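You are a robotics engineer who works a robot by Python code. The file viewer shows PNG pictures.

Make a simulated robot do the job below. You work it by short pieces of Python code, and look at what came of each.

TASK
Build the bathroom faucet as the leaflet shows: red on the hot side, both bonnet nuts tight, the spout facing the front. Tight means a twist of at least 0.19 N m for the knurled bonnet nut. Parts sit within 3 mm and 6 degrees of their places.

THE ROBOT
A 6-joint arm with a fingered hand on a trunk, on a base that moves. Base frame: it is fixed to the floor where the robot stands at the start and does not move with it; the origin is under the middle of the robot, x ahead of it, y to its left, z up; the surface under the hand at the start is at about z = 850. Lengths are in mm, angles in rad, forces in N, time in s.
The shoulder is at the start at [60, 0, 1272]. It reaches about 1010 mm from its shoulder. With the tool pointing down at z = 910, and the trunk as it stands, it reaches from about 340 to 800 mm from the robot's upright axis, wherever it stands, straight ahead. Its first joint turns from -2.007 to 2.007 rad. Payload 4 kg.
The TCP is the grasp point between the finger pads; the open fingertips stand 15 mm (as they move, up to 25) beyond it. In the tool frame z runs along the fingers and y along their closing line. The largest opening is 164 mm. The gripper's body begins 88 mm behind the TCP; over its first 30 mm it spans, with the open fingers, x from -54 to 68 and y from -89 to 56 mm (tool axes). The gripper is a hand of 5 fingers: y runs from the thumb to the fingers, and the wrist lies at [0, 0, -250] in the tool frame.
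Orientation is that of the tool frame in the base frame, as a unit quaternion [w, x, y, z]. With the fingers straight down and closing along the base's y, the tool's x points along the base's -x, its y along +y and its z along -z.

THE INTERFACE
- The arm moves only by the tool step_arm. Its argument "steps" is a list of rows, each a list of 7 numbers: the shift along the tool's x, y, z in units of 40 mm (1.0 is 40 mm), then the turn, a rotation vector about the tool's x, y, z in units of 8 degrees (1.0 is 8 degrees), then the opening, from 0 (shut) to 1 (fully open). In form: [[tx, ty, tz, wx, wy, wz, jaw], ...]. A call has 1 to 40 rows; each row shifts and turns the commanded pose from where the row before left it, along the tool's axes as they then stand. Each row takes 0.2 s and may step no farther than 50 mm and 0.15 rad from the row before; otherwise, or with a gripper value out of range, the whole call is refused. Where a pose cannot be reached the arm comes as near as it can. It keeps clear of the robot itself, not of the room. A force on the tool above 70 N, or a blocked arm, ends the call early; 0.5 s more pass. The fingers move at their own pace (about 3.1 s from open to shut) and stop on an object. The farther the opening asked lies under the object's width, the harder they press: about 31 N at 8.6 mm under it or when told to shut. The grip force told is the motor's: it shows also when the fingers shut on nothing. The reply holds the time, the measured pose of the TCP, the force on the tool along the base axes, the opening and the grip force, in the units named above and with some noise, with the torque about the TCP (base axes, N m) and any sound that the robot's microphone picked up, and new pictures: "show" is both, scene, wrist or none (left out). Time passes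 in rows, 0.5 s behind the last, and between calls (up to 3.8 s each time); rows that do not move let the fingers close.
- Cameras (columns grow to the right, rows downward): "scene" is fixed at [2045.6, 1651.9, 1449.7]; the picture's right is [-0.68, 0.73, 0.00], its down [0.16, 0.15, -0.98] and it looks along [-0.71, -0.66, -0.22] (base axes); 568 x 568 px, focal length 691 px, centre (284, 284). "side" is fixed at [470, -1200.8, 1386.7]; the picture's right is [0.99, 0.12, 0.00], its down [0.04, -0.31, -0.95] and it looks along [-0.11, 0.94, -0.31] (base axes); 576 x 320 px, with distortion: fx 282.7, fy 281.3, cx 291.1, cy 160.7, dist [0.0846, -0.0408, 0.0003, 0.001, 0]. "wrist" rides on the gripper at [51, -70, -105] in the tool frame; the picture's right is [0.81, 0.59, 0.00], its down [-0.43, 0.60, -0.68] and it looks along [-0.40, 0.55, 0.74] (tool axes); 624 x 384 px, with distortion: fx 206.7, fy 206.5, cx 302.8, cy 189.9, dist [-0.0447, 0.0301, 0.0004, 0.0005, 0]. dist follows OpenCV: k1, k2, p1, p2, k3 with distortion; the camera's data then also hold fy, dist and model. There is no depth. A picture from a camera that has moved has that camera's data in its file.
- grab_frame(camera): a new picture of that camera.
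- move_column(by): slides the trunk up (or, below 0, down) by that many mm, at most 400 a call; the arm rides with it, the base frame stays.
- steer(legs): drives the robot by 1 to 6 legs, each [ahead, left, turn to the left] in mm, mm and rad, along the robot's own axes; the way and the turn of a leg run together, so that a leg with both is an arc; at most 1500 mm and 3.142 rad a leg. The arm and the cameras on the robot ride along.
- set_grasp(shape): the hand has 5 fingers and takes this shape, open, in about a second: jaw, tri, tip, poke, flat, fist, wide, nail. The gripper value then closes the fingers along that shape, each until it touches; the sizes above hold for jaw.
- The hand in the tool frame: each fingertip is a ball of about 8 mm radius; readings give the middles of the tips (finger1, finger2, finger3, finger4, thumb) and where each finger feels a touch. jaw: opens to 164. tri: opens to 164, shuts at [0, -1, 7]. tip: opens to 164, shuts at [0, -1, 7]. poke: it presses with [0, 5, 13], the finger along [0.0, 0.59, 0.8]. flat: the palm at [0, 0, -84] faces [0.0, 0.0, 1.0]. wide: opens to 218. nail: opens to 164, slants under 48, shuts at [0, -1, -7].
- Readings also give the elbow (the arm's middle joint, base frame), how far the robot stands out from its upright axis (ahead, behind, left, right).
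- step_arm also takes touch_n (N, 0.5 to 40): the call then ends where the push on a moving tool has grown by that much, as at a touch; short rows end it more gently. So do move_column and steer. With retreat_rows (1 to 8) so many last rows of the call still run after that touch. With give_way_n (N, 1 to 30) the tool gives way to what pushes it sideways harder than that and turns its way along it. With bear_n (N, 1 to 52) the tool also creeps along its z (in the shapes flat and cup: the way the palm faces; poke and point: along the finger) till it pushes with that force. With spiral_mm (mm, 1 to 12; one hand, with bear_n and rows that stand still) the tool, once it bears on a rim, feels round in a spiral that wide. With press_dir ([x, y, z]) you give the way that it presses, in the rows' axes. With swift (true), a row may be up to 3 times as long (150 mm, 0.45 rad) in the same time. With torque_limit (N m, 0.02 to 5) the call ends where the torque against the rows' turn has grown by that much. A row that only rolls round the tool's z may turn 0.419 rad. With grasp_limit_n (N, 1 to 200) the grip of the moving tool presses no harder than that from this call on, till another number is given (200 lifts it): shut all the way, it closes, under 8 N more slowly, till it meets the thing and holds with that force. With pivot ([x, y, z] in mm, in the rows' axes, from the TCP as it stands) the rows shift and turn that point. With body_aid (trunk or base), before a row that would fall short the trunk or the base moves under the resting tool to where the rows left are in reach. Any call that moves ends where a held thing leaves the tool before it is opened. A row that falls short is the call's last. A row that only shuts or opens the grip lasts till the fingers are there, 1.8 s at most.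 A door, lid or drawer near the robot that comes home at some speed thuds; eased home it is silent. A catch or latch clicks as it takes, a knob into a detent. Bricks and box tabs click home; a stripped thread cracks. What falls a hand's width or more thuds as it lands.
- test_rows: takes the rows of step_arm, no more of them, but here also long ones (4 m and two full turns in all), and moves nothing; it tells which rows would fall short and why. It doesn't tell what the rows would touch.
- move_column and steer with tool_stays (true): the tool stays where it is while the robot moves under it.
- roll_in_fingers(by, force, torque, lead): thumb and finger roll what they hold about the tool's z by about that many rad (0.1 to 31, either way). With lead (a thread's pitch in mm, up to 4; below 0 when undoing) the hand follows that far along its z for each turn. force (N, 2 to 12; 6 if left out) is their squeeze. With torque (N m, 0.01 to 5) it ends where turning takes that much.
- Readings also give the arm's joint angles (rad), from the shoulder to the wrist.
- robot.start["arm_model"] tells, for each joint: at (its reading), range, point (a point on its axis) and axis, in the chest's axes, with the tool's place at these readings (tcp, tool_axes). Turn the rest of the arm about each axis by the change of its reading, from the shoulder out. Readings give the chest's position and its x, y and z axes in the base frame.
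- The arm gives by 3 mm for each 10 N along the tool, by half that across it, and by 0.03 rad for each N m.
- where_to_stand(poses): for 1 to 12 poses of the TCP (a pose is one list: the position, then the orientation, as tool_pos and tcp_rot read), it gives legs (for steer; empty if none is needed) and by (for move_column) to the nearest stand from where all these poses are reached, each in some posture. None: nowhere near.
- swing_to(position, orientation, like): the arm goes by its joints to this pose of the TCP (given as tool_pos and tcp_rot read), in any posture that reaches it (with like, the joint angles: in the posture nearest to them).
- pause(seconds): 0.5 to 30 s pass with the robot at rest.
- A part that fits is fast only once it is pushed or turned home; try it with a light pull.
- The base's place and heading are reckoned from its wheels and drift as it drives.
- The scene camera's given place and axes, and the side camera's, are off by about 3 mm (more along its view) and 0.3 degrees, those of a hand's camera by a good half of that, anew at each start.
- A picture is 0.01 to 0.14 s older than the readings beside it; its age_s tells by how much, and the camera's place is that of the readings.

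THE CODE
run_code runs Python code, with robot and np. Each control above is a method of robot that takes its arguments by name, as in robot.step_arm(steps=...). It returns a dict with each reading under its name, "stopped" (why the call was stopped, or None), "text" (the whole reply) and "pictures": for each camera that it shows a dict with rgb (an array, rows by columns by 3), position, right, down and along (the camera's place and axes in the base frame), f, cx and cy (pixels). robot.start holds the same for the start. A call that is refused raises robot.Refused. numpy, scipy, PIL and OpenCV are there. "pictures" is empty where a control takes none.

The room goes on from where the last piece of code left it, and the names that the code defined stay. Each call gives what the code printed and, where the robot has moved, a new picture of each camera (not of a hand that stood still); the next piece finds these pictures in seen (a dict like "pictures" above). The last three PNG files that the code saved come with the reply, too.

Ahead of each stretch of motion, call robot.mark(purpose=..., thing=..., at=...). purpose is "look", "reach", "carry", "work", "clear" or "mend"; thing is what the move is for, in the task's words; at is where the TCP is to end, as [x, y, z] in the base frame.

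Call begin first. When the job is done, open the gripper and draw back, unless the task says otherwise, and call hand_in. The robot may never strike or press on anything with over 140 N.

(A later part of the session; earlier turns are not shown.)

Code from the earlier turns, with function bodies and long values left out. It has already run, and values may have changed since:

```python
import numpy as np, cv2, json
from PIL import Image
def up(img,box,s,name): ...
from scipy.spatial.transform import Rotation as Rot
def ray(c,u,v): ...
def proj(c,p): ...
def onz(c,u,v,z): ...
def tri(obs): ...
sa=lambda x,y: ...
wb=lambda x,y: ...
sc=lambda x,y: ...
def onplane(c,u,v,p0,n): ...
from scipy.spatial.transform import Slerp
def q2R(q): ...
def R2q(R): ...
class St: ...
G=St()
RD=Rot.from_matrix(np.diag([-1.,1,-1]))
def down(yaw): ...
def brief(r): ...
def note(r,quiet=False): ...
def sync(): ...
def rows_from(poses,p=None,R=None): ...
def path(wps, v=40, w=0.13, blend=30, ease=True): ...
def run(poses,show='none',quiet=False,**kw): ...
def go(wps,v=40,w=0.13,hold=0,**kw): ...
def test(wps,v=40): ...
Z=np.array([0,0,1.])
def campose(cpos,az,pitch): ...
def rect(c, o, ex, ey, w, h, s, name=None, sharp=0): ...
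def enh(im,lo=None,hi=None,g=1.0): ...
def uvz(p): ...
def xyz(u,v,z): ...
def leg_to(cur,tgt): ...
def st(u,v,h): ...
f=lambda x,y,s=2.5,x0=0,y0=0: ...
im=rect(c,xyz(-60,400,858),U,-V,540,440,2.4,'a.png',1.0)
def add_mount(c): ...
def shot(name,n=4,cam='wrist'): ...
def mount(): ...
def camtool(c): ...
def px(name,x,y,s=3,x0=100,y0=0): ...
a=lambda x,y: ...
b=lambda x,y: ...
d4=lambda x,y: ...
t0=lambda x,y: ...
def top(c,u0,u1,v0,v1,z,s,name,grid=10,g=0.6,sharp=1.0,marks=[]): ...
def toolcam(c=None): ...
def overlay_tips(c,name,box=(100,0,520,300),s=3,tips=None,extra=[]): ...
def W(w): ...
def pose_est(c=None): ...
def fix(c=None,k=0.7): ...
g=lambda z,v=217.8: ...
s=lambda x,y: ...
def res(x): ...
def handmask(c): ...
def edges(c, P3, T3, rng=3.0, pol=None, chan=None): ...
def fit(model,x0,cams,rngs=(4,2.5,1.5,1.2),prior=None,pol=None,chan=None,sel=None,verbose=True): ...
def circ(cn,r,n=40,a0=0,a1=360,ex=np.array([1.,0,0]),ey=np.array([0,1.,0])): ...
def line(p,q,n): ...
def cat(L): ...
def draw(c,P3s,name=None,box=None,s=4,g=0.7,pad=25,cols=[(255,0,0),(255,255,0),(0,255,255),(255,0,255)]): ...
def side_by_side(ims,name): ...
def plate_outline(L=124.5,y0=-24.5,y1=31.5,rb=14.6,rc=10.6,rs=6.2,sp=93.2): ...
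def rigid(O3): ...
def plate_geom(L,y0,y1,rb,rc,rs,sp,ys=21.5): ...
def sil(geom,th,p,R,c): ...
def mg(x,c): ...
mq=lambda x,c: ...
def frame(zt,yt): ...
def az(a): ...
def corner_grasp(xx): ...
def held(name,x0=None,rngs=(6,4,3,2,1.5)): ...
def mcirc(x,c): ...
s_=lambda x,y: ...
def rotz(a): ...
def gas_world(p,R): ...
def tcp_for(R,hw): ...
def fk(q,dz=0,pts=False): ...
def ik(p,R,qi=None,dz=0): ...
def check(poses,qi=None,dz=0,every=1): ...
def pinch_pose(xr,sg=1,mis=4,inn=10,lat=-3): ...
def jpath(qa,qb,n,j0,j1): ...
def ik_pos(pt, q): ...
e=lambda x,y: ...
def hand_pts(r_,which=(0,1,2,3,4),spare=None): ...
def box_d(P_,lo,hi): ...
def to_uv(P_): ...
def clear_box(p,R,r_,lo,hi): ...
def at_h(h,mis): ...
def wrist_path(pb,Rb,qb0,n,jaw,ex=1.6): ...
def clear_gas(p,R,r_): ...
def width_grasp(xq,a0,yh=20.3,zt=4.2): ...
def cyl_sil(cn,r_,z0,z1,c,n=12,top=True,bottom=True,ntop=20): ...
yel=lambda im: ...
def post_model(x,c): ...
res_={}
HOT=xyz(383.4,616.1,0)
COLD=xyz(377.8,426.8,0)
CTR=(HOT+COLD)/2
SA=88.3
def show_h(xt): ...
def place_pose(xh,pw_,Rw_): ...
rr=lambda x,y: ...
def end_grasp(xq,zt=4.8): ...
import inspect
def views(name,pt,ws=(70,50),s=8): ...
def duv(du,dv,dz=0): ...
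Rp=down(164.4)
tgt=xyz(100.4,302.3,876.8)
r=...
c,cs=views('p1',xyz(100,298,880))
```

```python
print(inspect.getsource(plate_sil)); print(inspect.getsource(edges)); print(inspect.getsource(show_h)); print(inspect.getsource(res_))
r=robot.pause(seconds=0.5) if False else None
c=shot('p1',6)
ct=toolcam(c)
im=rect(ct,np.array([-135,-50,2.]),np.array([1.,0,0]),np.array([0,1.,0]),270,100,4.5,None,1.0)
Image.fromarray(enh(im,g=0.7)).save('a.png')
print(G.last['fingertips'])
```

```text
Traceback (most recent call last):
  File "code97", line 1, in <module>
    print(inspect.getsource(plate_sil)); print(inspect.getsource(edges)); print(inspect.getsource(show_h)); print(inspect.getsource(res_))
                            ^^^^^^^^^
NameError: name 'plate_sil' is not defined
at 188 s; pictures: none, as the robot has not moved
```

```python
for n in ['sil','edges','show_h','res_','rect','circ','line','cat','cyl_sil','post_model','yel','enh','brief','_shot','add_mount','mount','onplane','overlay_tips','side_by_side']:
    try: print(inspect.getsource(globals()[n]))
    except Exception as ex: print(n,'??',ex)
c=shot('p1',6)
ct=toolcam(c)
im=rect(ct,np.array([-135,-50,2.]),np.array([1.,0,0]),np.array([0,1.,0]),270,100,4.5,None,1.0)
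Image.fromarray(enh(im,g=0.7)).save('a.png')
print(G.last['fingertips'])
```

```text
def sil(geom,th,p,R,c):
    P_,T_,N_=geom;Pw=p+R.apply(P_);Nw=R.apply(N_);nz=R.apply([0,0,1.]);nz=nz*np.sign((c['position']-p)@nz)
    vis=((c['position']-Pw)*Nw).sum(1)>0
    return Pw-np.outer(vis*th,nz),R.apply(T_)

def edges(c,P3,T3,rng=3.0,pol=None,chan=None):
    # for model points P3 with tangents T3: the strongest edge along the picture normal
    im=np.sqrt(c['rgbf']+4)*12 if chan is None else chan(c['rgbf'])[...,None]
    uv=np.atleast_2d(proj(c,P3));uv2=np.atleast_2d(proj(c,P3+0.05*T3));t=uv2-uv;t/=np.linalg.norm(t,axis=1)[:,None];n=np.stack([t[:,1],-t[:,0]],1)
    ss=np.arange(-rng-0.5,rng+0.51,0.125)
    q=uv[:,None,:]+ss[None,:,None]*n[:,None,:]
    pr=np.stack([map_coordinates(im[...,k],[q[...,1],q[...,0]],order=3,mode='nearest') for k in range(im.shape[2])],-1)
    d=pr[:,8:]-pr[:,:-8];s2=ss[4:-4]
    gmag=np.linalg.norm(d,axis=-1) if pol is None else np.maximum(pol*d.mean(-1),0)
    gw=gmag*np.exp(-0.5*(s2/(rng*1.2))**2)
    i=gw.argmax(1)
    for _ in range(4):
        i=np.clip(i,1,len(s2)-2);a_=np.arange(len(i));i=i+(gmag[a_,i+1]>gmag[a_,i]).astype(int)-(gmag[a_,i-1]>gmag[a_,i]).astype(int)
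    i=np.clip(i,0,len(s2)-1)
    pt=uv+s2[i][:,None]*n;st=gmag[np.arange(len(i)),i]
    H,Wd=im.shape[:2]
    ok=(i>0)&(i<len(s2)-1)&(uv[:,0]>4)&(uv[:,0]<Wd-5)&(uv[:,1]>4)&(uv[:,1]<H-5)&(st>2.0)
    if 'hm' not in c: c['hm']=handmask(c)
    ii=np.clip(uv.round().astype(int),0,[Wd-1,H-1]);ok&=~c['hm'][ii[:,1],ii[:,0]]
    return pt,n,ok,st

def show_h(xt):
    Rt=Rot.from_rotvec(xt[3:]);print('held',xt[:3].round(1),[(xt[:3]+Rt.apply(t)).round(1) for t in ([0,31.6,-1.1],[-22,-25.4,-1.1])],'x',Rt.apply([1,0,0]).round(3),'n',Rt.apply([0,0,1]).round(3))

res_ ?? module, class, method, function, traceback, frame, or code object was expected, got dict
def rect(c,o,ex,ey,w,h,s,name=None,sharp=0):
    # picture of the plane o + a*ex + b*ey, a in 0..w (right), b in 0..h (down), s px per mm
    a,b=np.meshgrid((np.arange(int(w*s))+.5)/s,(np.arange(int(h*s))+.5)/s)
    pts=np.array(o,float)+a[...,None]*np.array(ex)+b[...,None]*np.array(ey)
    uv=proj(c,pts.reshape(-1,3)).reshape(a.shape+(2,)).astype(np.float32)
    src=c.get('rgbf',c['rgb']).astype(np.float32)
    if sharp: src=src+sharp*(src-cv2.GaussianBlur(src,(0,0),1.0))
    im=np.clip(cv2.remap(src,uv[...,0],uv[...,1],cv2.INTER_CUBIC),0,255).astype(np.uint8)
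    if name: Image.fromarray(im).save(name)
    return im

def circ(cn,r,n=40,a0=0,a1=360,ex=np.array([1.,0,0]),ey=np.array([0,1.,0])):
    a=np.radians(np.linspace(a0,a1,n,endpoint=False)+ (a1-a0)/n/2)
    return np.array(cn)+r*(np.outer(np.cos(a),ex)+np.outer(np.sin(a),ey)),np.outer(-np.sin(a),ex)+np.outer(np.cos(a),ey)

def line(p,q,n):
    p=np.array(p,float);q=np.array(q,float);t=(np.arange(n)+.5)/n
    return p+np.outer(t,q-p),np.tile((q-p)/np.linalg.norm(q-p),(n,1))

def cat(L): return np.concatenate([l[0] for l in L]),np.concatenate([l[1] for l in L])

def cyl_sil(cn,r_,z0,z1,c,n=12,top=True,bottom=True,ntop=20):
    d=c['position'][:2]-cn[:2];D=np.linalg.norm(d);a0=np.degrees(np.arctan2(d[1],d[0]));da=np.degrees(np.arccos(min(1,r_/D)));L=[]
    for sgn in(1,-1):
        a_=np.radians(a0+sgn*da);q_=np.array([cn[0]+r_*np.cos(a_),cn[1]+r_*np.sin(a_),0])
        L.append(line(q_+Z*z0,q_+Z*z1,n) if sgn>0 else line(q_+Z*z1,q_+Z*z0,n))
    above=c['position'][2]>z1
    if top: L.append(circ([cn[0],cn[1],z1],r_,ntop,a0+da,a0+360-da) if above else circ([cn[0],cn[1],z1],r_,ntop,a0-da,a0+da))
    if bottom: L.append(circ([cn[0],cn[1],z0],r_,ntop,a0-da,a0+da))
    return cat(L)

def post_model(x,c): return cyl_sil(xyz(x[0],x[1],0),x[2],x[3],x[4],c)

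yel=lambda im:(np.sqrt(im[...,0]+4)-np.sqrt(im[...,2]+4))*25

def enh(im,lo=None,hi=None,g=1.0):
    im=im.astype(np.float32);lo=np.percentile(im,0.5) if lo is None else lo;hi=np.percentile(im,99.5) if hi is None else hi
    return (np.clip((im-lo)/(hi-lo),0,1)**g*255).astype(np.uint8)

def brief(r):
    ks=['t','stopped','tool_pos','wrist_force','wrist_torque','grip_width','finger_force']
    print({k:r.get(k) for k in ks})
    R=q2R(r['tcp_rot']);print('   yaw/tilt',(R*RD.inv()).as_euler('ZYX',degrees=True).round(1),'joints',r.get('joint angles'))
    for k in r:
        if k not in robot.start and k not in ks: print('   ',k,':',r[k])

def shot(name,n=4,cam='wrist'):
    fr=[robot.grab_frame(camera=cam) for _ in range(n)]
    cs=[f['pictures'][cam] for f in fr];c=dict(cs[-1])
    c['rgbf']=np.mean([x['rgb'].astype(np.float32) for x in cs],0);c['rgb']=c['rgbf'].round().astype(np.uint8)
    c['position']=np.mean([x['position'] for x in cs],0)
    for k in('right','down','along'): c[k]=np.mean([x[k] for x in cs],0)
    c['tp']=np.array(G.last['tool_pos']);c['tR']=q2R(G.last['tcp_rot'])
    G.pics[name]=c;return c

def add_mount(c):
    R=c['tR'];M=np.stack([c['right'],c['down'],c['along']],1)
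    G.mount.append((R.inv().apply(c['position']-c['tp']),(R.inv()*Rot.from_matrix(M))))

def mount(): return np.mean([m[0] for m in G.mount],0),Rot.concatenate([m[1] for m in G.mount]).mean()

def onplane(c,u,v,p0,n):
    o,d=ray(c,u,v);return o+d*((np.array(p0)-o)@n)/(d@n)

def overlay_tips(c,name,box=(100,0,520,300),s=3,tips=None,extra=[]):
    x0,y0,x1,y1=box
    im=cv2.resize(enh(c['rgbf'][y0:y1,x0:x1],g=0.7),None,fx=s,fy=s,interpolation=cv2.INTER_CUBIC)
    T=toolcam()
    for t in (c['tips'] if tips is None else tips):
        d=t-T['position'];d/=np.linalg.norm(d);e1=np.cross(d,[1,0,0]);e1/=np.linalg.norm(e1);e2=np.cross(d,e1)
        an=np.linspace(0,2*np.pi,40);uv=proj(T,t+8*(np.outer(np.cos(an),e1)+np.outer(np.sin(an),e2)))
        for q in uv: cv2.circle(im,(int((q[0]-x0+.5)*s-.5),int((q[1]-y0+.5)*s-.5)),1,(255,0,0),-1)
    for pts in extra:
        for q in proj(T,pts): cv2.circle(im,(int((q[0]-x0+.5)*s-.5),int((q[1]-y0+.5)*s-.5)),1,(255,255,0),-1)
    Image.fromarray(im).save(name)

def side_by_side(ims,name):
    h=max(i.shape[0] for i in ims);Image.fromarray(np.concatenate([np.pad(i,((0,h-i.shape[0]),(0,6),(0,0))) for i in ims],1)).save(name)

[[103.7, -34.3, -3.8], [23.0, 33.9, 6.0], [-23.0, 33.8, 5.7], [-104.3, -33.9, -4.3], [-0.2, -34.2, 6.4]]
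at 188 s; pictures: a.png
```

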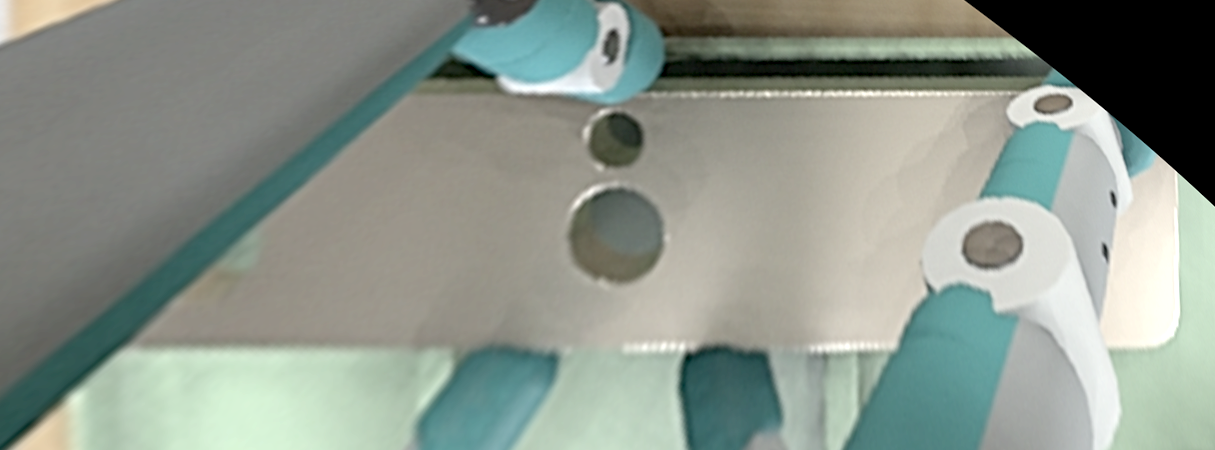

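```python
robot.mark(purpose='carry',thing='deck plate',at=[float(x) for x in CTR+Z*985])
p0=G.p.copy()
r=go([(p0+Z*8,G.R,0,4),(p0+Z*25,G.R,0,8)],hold=2)
print(r['fingertips'],r['touch'])
c,cs=views('p2',xyz(100,298,890))
ct=toolcam(c)
im=rect(ct,np.array([-135,-50,2.]),np.array([1.,0,0]),np.array([0,1.,0]),270,100,4.5,None,1.0)
Image.fromarray(enh(im,g=0.7)).save('c.png')
```

```text
{'t': 190.0, 'stopped': None, 'tool_pos': [634.7, 115.5, 901.3], 'wrist_force': [-0.5, -0.5, -3.1], 'wrist_torque': [0.01, -0.02, 0.0], 'grip_width': 62.2, 'finger_force': 31.2}
   yaw/tilt [ 1.641e+02 -1.000e-01  2.000e-01] joints [0.15, 0.956, 0.0, 1.307, 0.005, 0.876, -1.728]
    mean force : [0.16, 0.06, -3.0]
    touch : [[99.2, -33.0, 6.2], [22.2, 26.4, 5.6], [-22.8, 28.1, 6.0], [-101.2, -29.8, 3.9], [0.4, -31.1, 5.7]]
    joints allow a turn about the tool's z of : [4.712, -1.222]
[[98.6, -33.1, -0.1], [22.8, 31.8, 6.0], [-22.8, 33.7, 6.7], [-100.7, -32.3, -2.0], [-0.2, -34.2, 6.4]] [[99.2, -33.0, 6.2], [22.2, 26.4, 5.6], [-22.8, 28.1, 6.0], [-101.2, -29.8, 3.9], [0.4, -31.1, 5.7]]
at 190 s; pictures: scene, wrist, side, a.png, b.png, c.png
```

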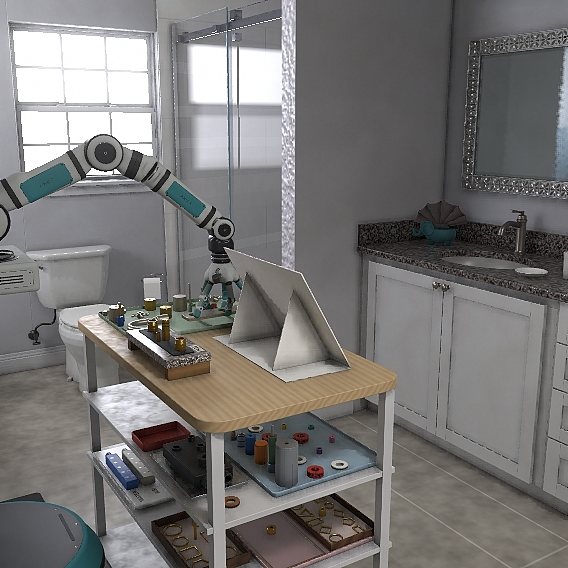

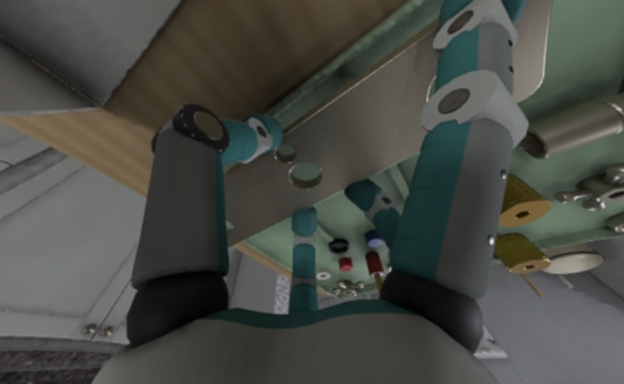

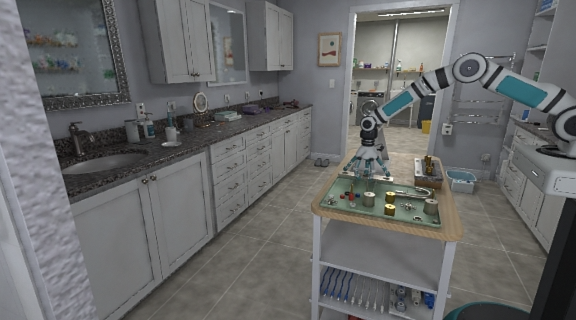

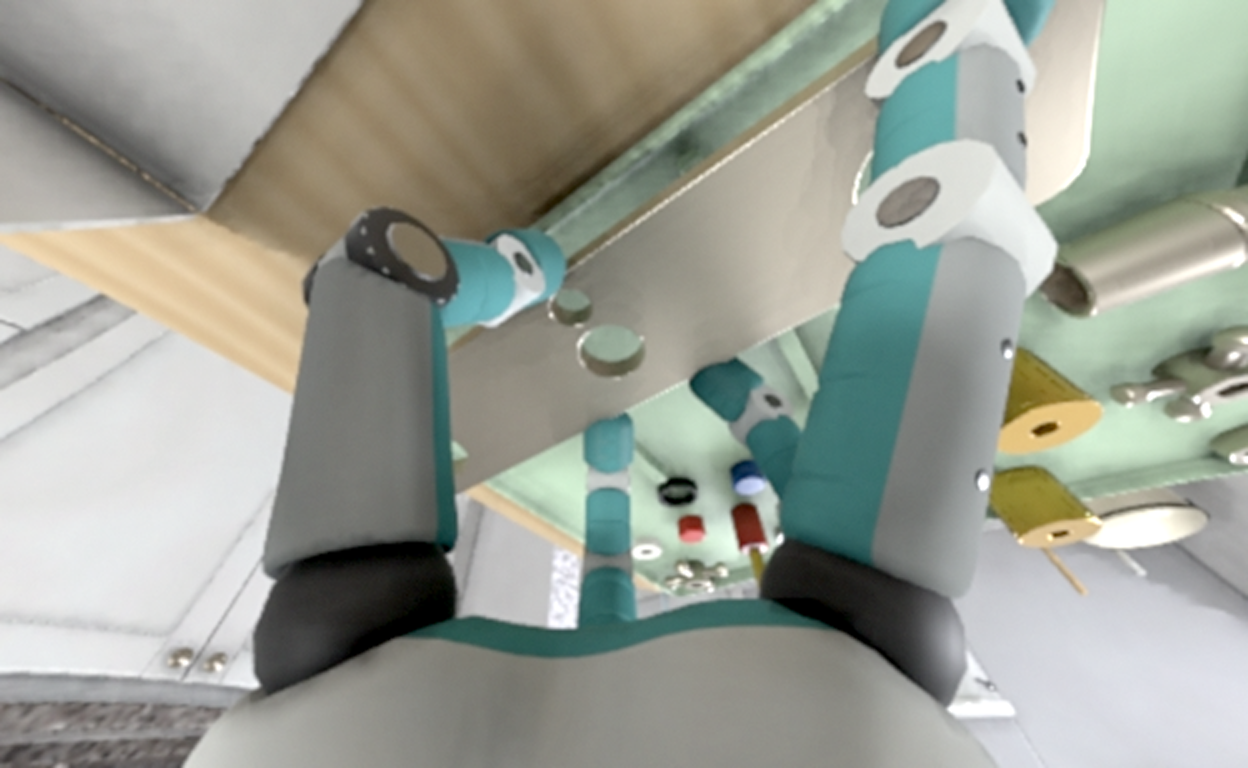

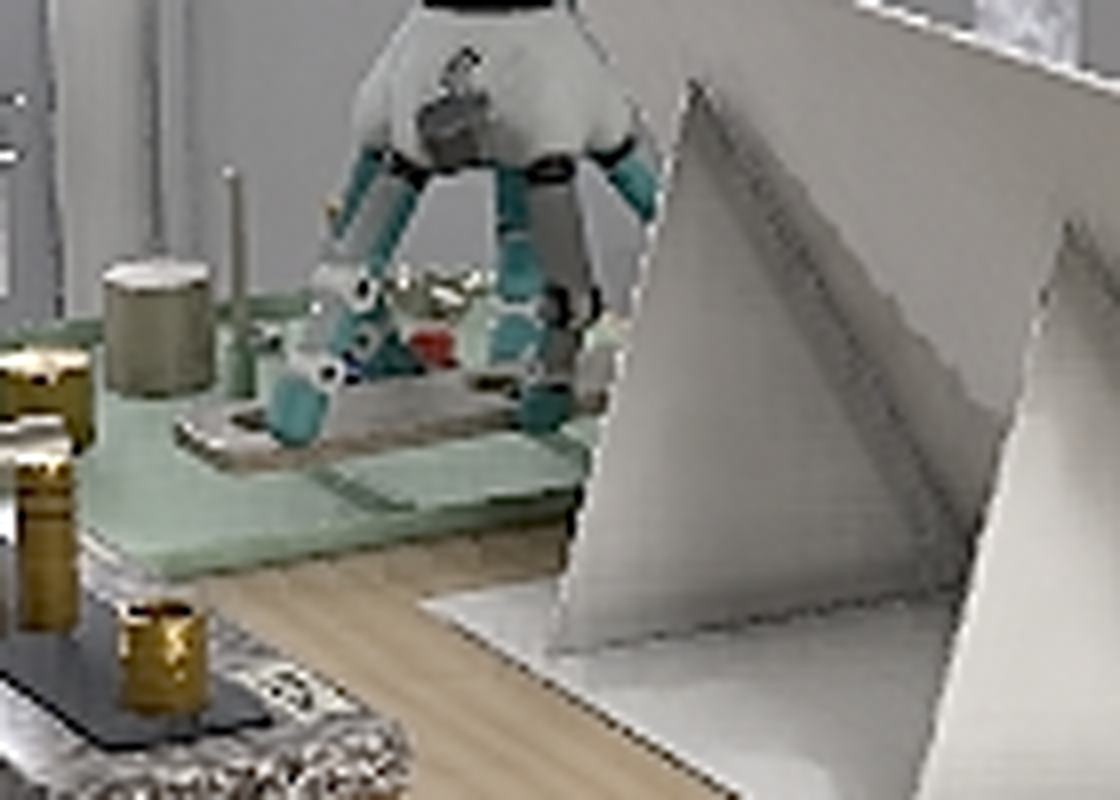

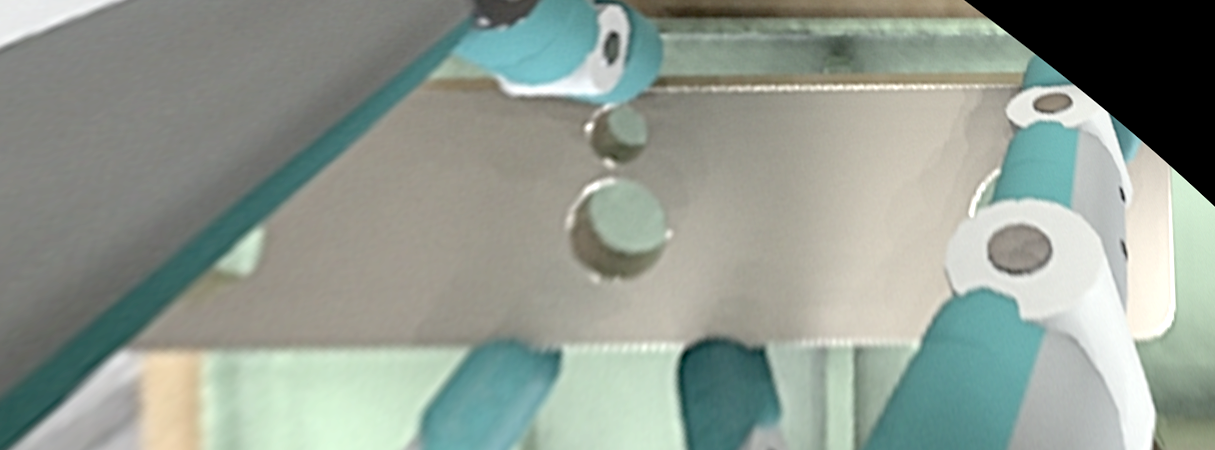

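```python
r=note(robot.pause(seconds=2))
print(r['fingertips'],r['touch'])
c=shot('p3',4)
ct=toolcam(c)
im=rect(ct,np.array([-135,-50,2.]),np.array([1.,0,0]),np.array([0,1.,0]),270,100,4.5,None,1.0)
Image.fromarray(enh(im,g=0.7)).save('c.png')
d=np.abs(G.pics['p3']['rgbf']-G.pics['p2']['rgbf']).mean(2)
Image.fromarray(np.clip(d*8,0,255).astype(np.uint8)).resize((1248,768)).save('a.png')
```

```text
{'t': 192.0, 'stopped': None, 'tool_pos': [634.7, 115.5, 901.2], 'wrist_force': [0.0, 0.2, -3.6], 'wrist_torque': [0.02, 0.01, -0.03], 'grip_width': 61.8, 'finger_force': 31.4}
   yaw/tilt [ 1.641e+02 -1.000e-01  2.000e-01] joints [0.15, 0.956, 0.0, 1.307, 0.005, 0.876, -1.728]
    mean force : [-0.13, 0.07, -3.45]
    touch : [[98.3, -32.4, 5.0], [23.4, 27.0, 6.0], [-22.0, 27.8, 5.7], [-101.9, -29.9, 4.5], [0.2, -31.0, 5.3]]
[[98.2, -31.1, 0.0], [22.8, 31.8, 6.0], [-23.4, 31.1, 5.8], [-100.8, -33.6, -1.5], [-0.2, -34.2, 6.4]] [[98.3, -32.4, 5.0], [23.4, 27.0, 6.0], [-22.0, 27.8, 5.7], [-101.9, -29.9, 4.5], [0.2, -31.0, 5.3]]
at 192 s; pictures: scene, wrist, side, c.png, a.png
```

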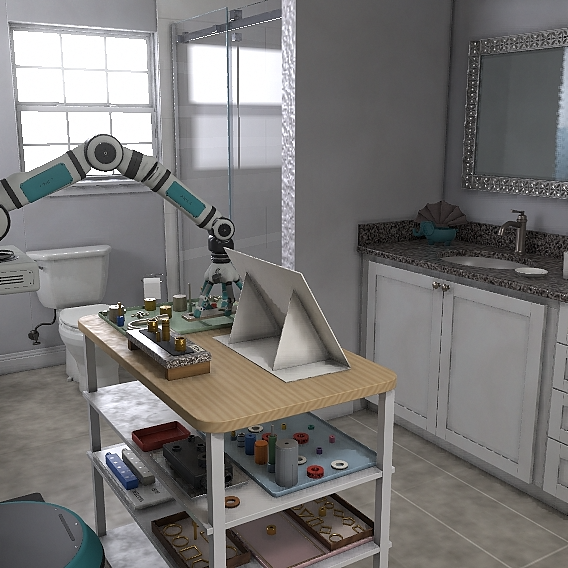

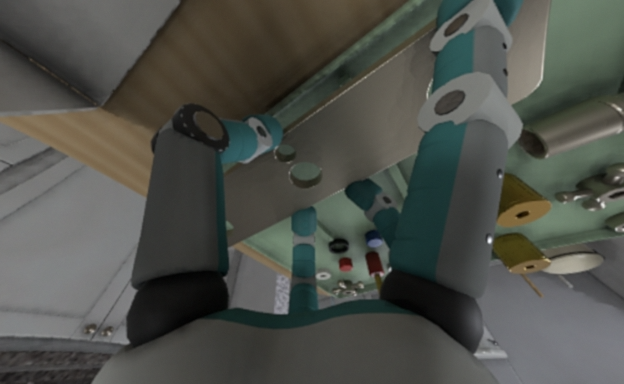

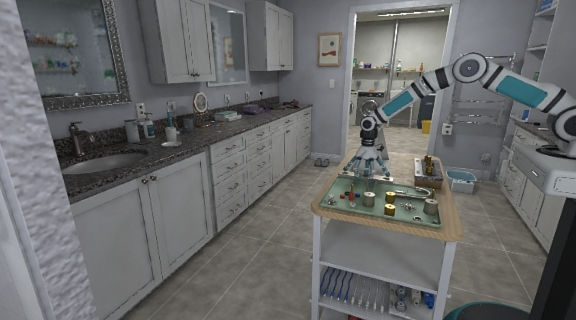

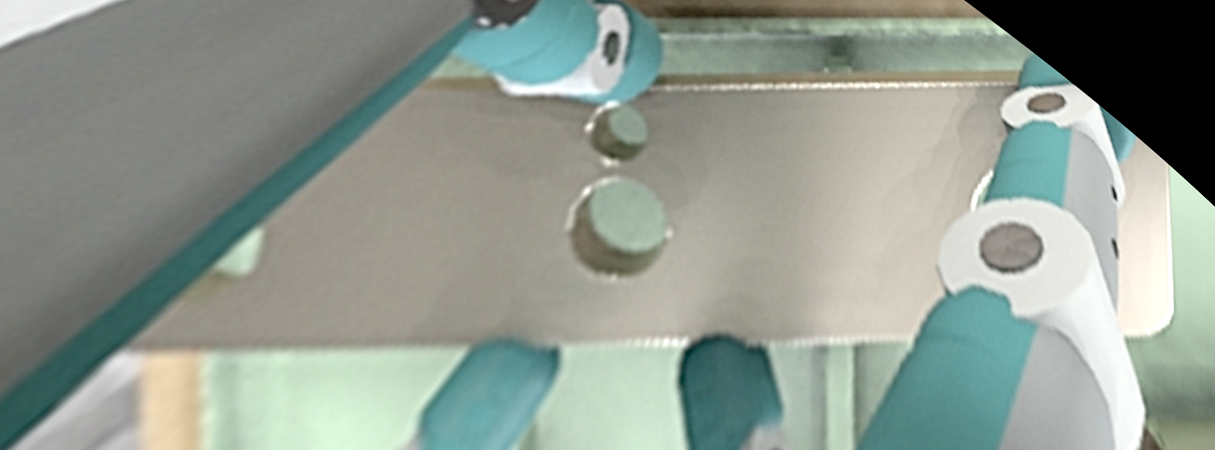

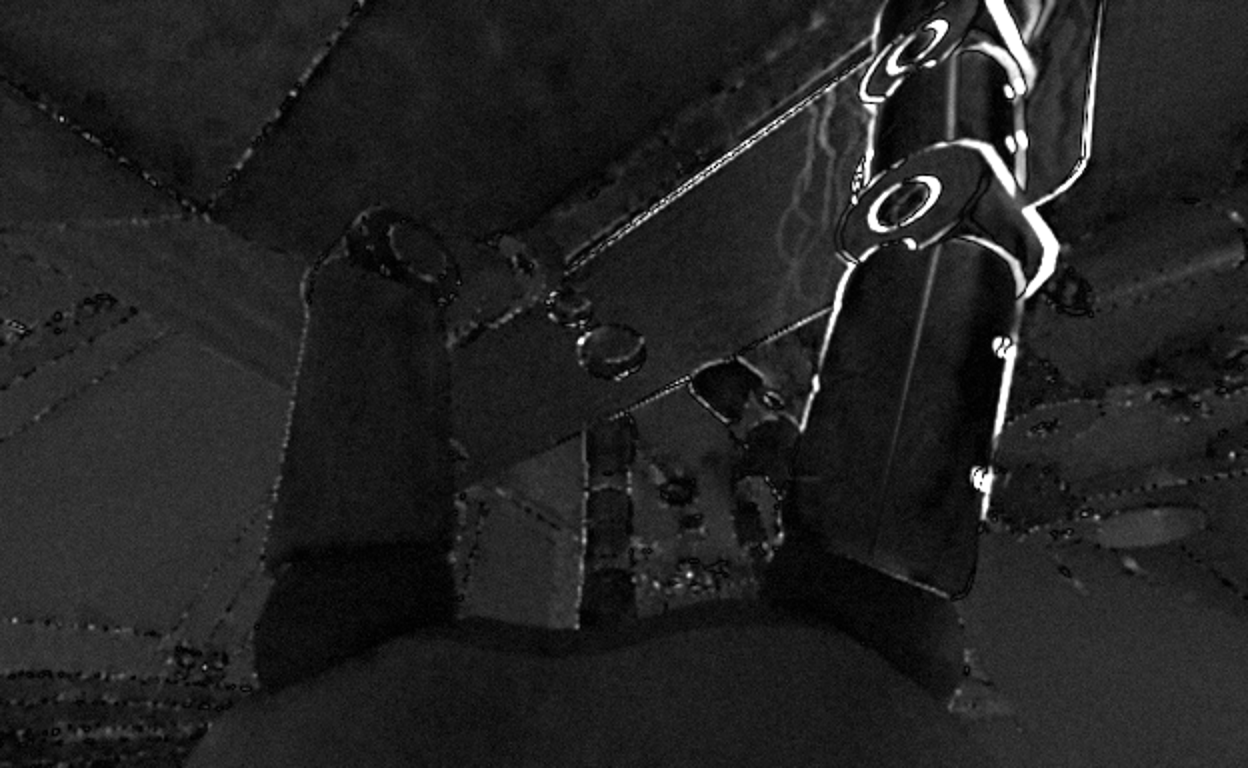

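```python
c0=G.pics['p0']
def pm_world(x,c):
    g_=plate_geom(x[6],x[7],x[8],x[9],x[10],x[11],94.5)
    R_=Rot.from_euler('z',x[3]-14.3,degrees=True)
    return sil(g_,0,xyz(x[0],x[1],x[2]),R_,c)
x0=[100,294.5,875,-1.5,0,0,125.3,-25.4,31.6,14.6,10.6,6.1]
xp=fit(pm_world,x0,[c0],rngs=(2,1.5,1.2),prior=lambda x:np.array([x[4],x[5]]))
print(xp.round(2))
draw(c0,[pm_world(xp,c0)[0]],'a.png',box=(190,0,480,230),s=4)
gp=plate_geom(xp[6],xp[7],xp[8],xp[9],xp[10],xp[11],94.5)
def pm_tool(x,c): return sil(gp,0,x[:3],Rot.from_rotvec(x[3:]),c)
# plate y (to small hole) = -tool y ; plate z (up) = -tool z
xh0=np.concatenate([[1.7,1.5,3.3],Rot.from_euler('x',180,degrees=True).as_rotvec()])
for nm in ['p1','p2','p3']:
    ct=toolcam(G.pics[nm]);ct['hm']=handmask(G.pics[nm])
    xh=fit(pm_tool,xh0,[ct],rngs=(2.5,1.5,1.2))
    Rt=Rot.from_rotvec(xh[3:]);print(nm,xh[:3].round(1),'x',Rt.apply([1,0,0]).round(3),'n',Rt.apply([0,0,1]).round(3))
draw(ct,[pm_tool(xh,ct)[0][G.fitdata[0][3]]],'b.png',box=(200,0,570,260),s=3)
```

```text
fit n [194] rms px 0.34
[100.89 294.43 874.44  -1.62  -0.     0.   124.8  -25.82  32.3   14.47
  10.41   5.83]
fit n [116] rms px 0.38
p1 [1.5 2.9 3. ] x [ 1.    -0.002 -0.007] n [-0.007 -0.004 -1.   ]
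fit n [97] rms px 0.37
p2 [1.6 2.3 3.3] x [ 1.    -0.009 -0.001] n [-0.001 -0.016 -1.   ]
fit n [103] rms px 0.39
p3 [2.1 2.  3.6] x [ 1.    -0.006  0.008] n [ 0.008 -0.02  -1.   ]
at 192 s; pictures: a.png, b.png
```

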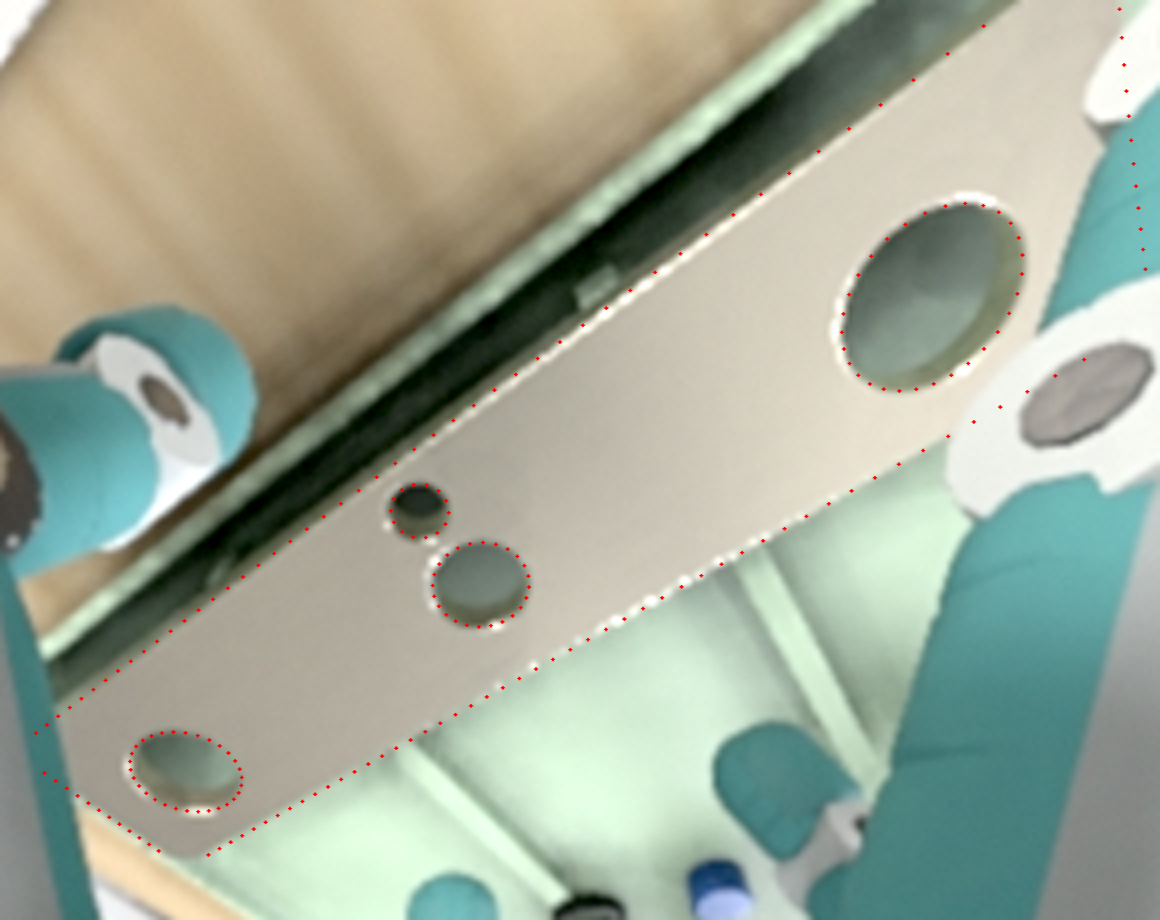

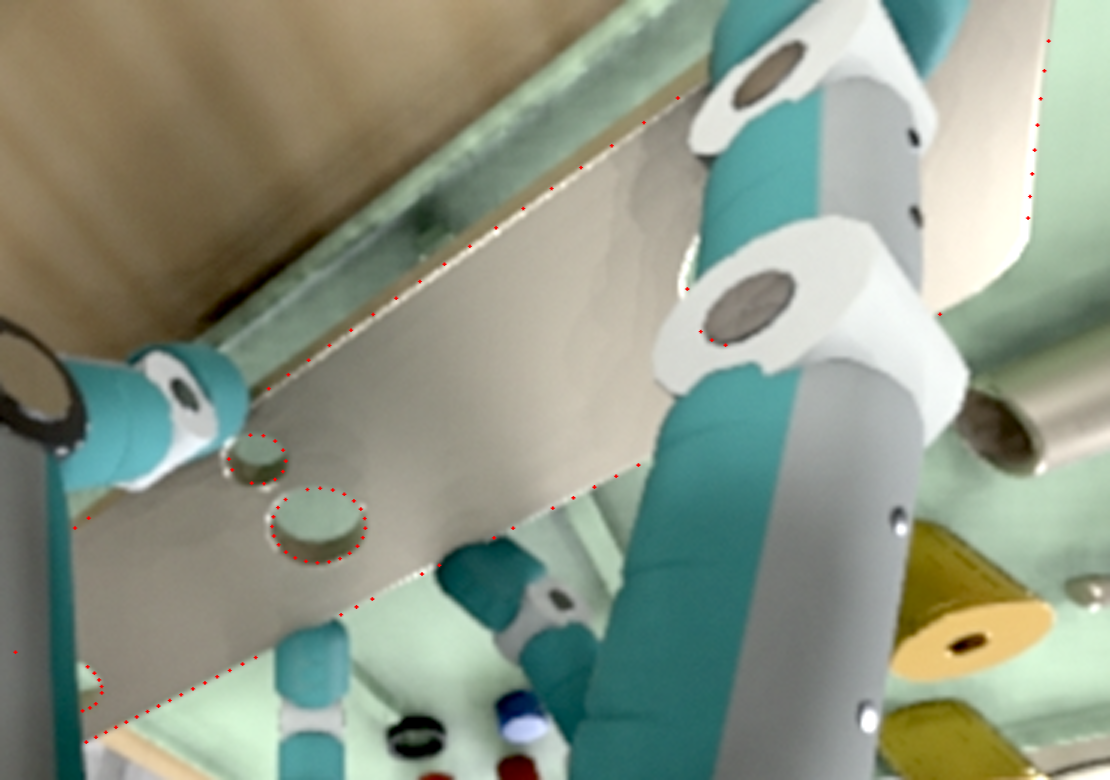

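```python
xh=xh.copy(); xh[:3]+=[0.45,-0.6,-1.0]
Rpl=Rot.from_euler('z',SA-180-14.3,degrees=True)
pt,Rt=place_pose(xh,CTR+Z*980,Rpl)
print(uvz(pt),(Rt*RD.inv()).as_euler('ZYX',degrees=True))
sl=Slerp([0,1],Rot.concatenate([G.R,Rt]))
robot.mark(purpose='carry',thing='deck plate',at=[float(x) for x in pt])
wps=[(xyz(125,302,935),sl(0.0),0,18),(xyz(200,305,968),sl(0.12),0,28),(xyz(295,360,984),sl(0.5),0,30),(xyz(360,460,986),sl(0.9),0,30),(pt,Rt,0,22)]
ps=path(wps,w=0.11)
print(len(ps)); t=robot.test_rows(steps=rows_from(ps)); print(t['text'][:300])
r=run(ps)
print(r['fingertips'],r['touch'])
c,cs=views('p4',xyz(380,520,950))
print(uvz(camtool(c)[0]),uvz(G.p))
```

```text
[382.  524.  982.6] [73.6282498   0.47034922 -1.14037682]
21
every row is in reach
fingertips at the last pose, as now bent (base frame): [[966.0, 156.0, 983.0], [927.0, 246.0, 975.0], [940.0, 290.0, 974.0], [1025.0, 346.0, 982.0], [997.0, 249.0, 976.0]]
{'t': 196.7, 'stopped': None, 'tool_pos': [966.2, 260.1, 980.7], 'wrist_force': [-0.3, 0.0, -3.2], 'wrist_torque': [0.0, -0.01, 0.0], 'grip_width': 61.5, 'finger_force': 31.3}
   yaw/tilt [73.5  1.  -1.1] joints [0.73, 0.471, 0.0, 1.941, -0.002, 0.756, -0.717]
    touch : [[98.0, -32.4, 7.4], [22.0, 27.1, 6.2], [-24.3, 27.7, 6.7], [-100.3, -30.5, 3.9], [0.0, -30.3, 5.8]]
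    joints allow a turn about the tool's z of : [3.665, -2.269]
[[98.7, -31.2, 0.3], [22.8, 31.8, 6.0], [-23.6, 31.5, 5.8], [-100.8, -33.6, -1.5], [-0.2, -34.2, 6.4]] [[98.0, -32.4, 7.4], [22.0, 27.1, 6.2], [-24.3, 27.7, 6.7], [-100.3, -30.5, 3.9], [0.0, -30.3, 5.8]]
[384.2 526.5 980.7] [382.  524.  982.6]
at 197 s; pictures: scene, wrist, side, a.png, b.png
```

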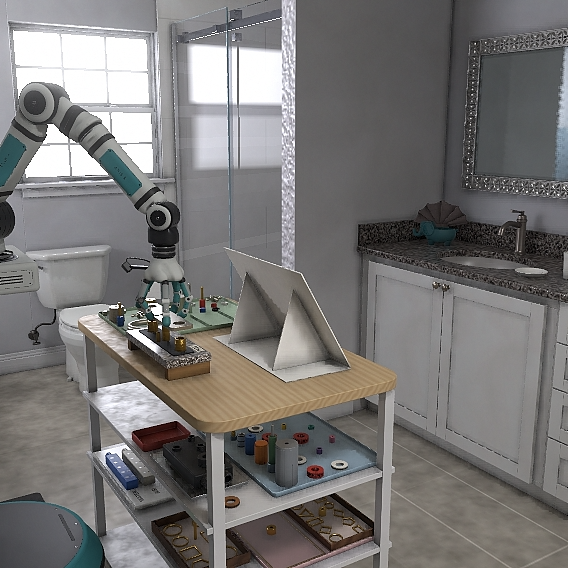

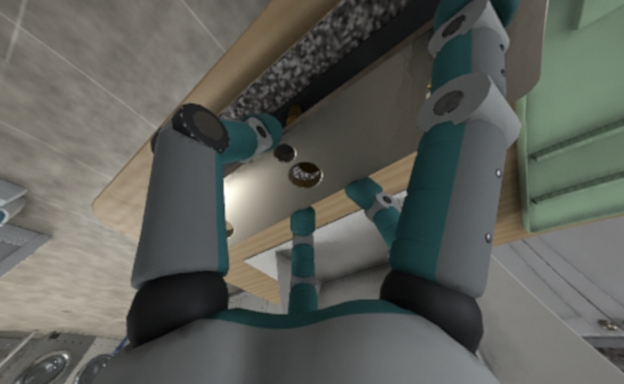

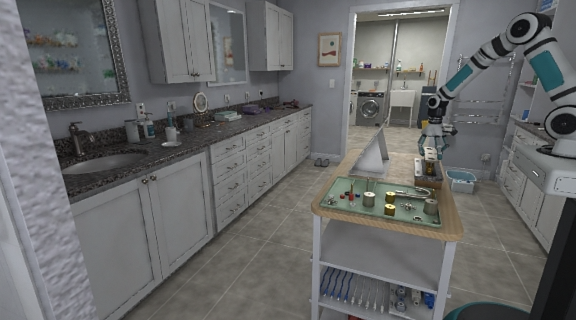

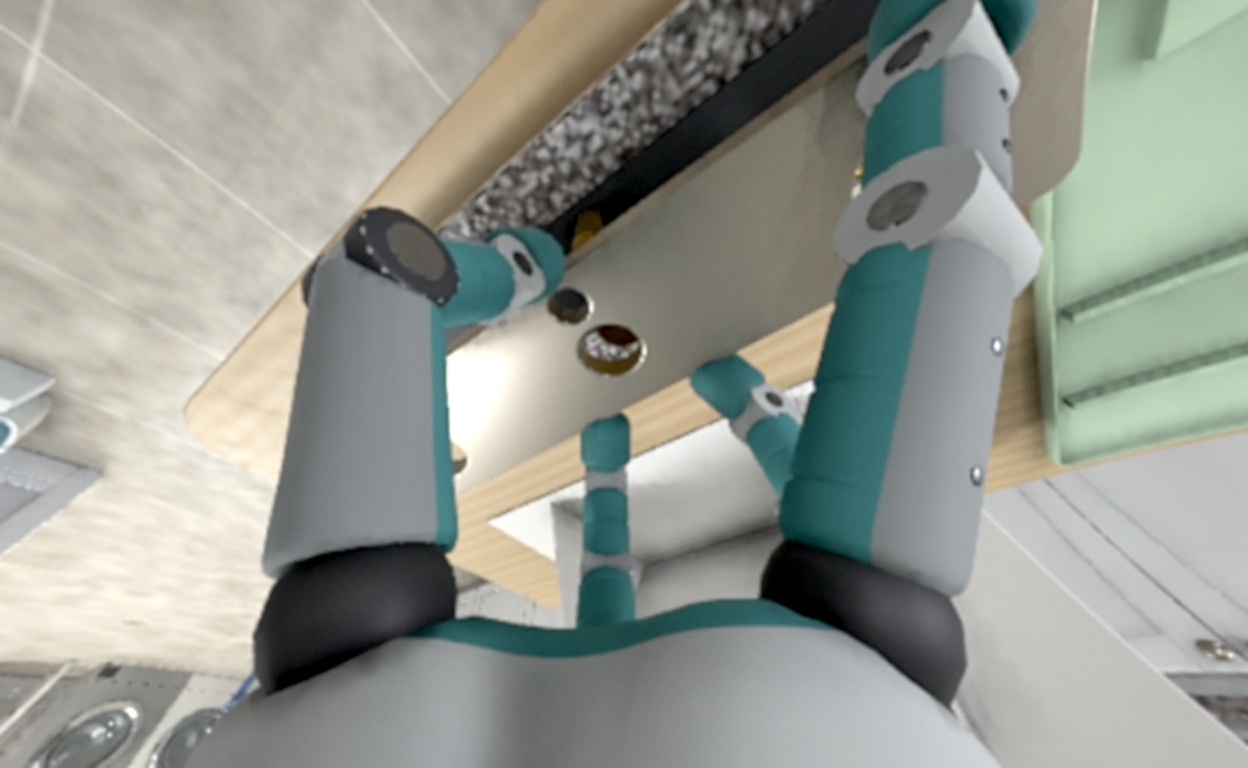

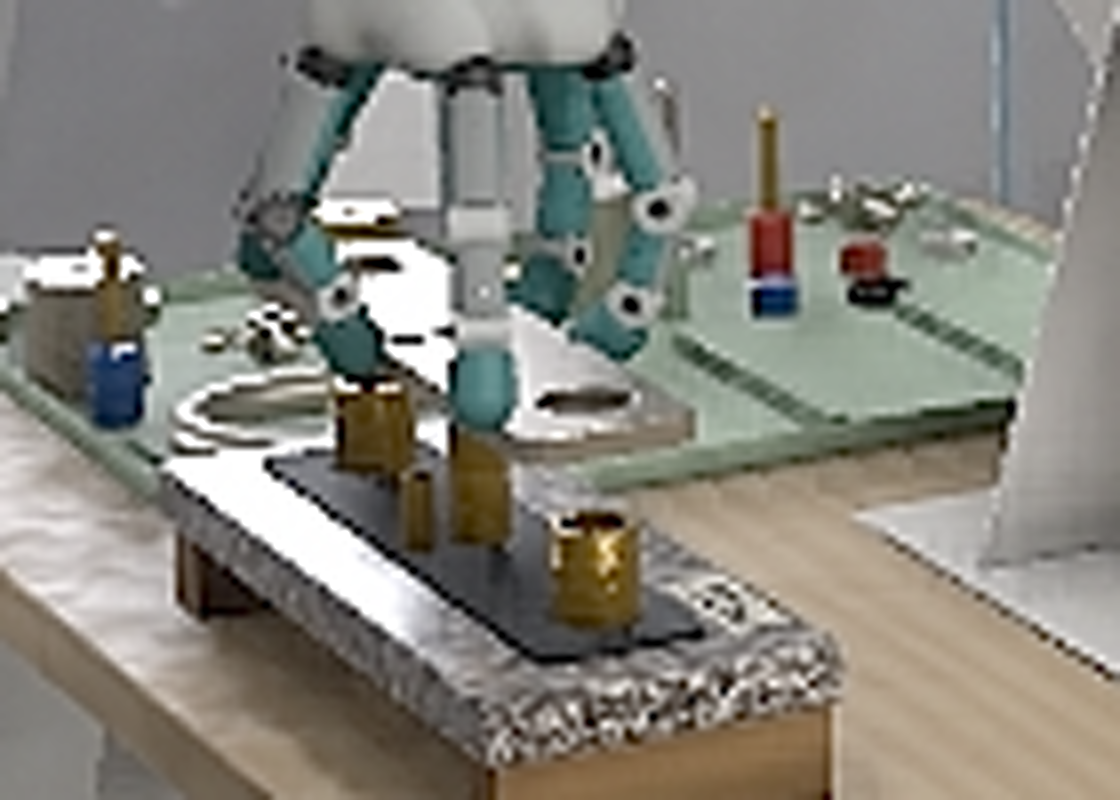

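```python
c=shot('p4',8)
ct=toolcam(c);ct['hm']=handmask(c)
xh1=fit(pm_tool,xh,[ct],rngs=(2.5,1.5,1.2))
Rt_=Rot.from_rotvec(xh1[3:]);print(xh1[:3].round(1),'x',Rt_.apply([1,0,0]).round(3),'n',Rt_.apply([0,0,1]).round(3))
ea=az(SA);eb=az(SA-90)
TUBE=CTR+21.5*eb
mods=[circ(CTR+Z*961.5,9.2,60)[0],cyl_sil(TUBE,4.5,906,930,c)[0],line(CTR+31.6*eb-125*ea+Z*905,CTR+31.6*eb+125*ea+Z*905,60)[0],circ(COLD+Z*936.7,13.2,40)[0],circ(HOT+Z*936.7,13.2,40)[0]]
draw(c,mods,'a.png',box=(260,85,350,200),s=9,g=0.5)
draw(c,mods,'b.png',box=(200,0,500,260),s=4,g=0.5)
up(enh(c['rgbf'],g=0.5),(260,85,350,200),9,'c.png')
print(uvz(camtool(c)[0]),uvz(np.array(G.last['tool_pos'])))
```

```text
fit n [84] rms px 0.4
[2.2 1.3 2.9] x [ 1.    -0.01   0.009] n [ 0.009  0.02  -1.   ]
[384.2 526.5 980.7] [385.1 526.5 980.7]
at 197 s; pictures: a.png, b.png, c.png
```

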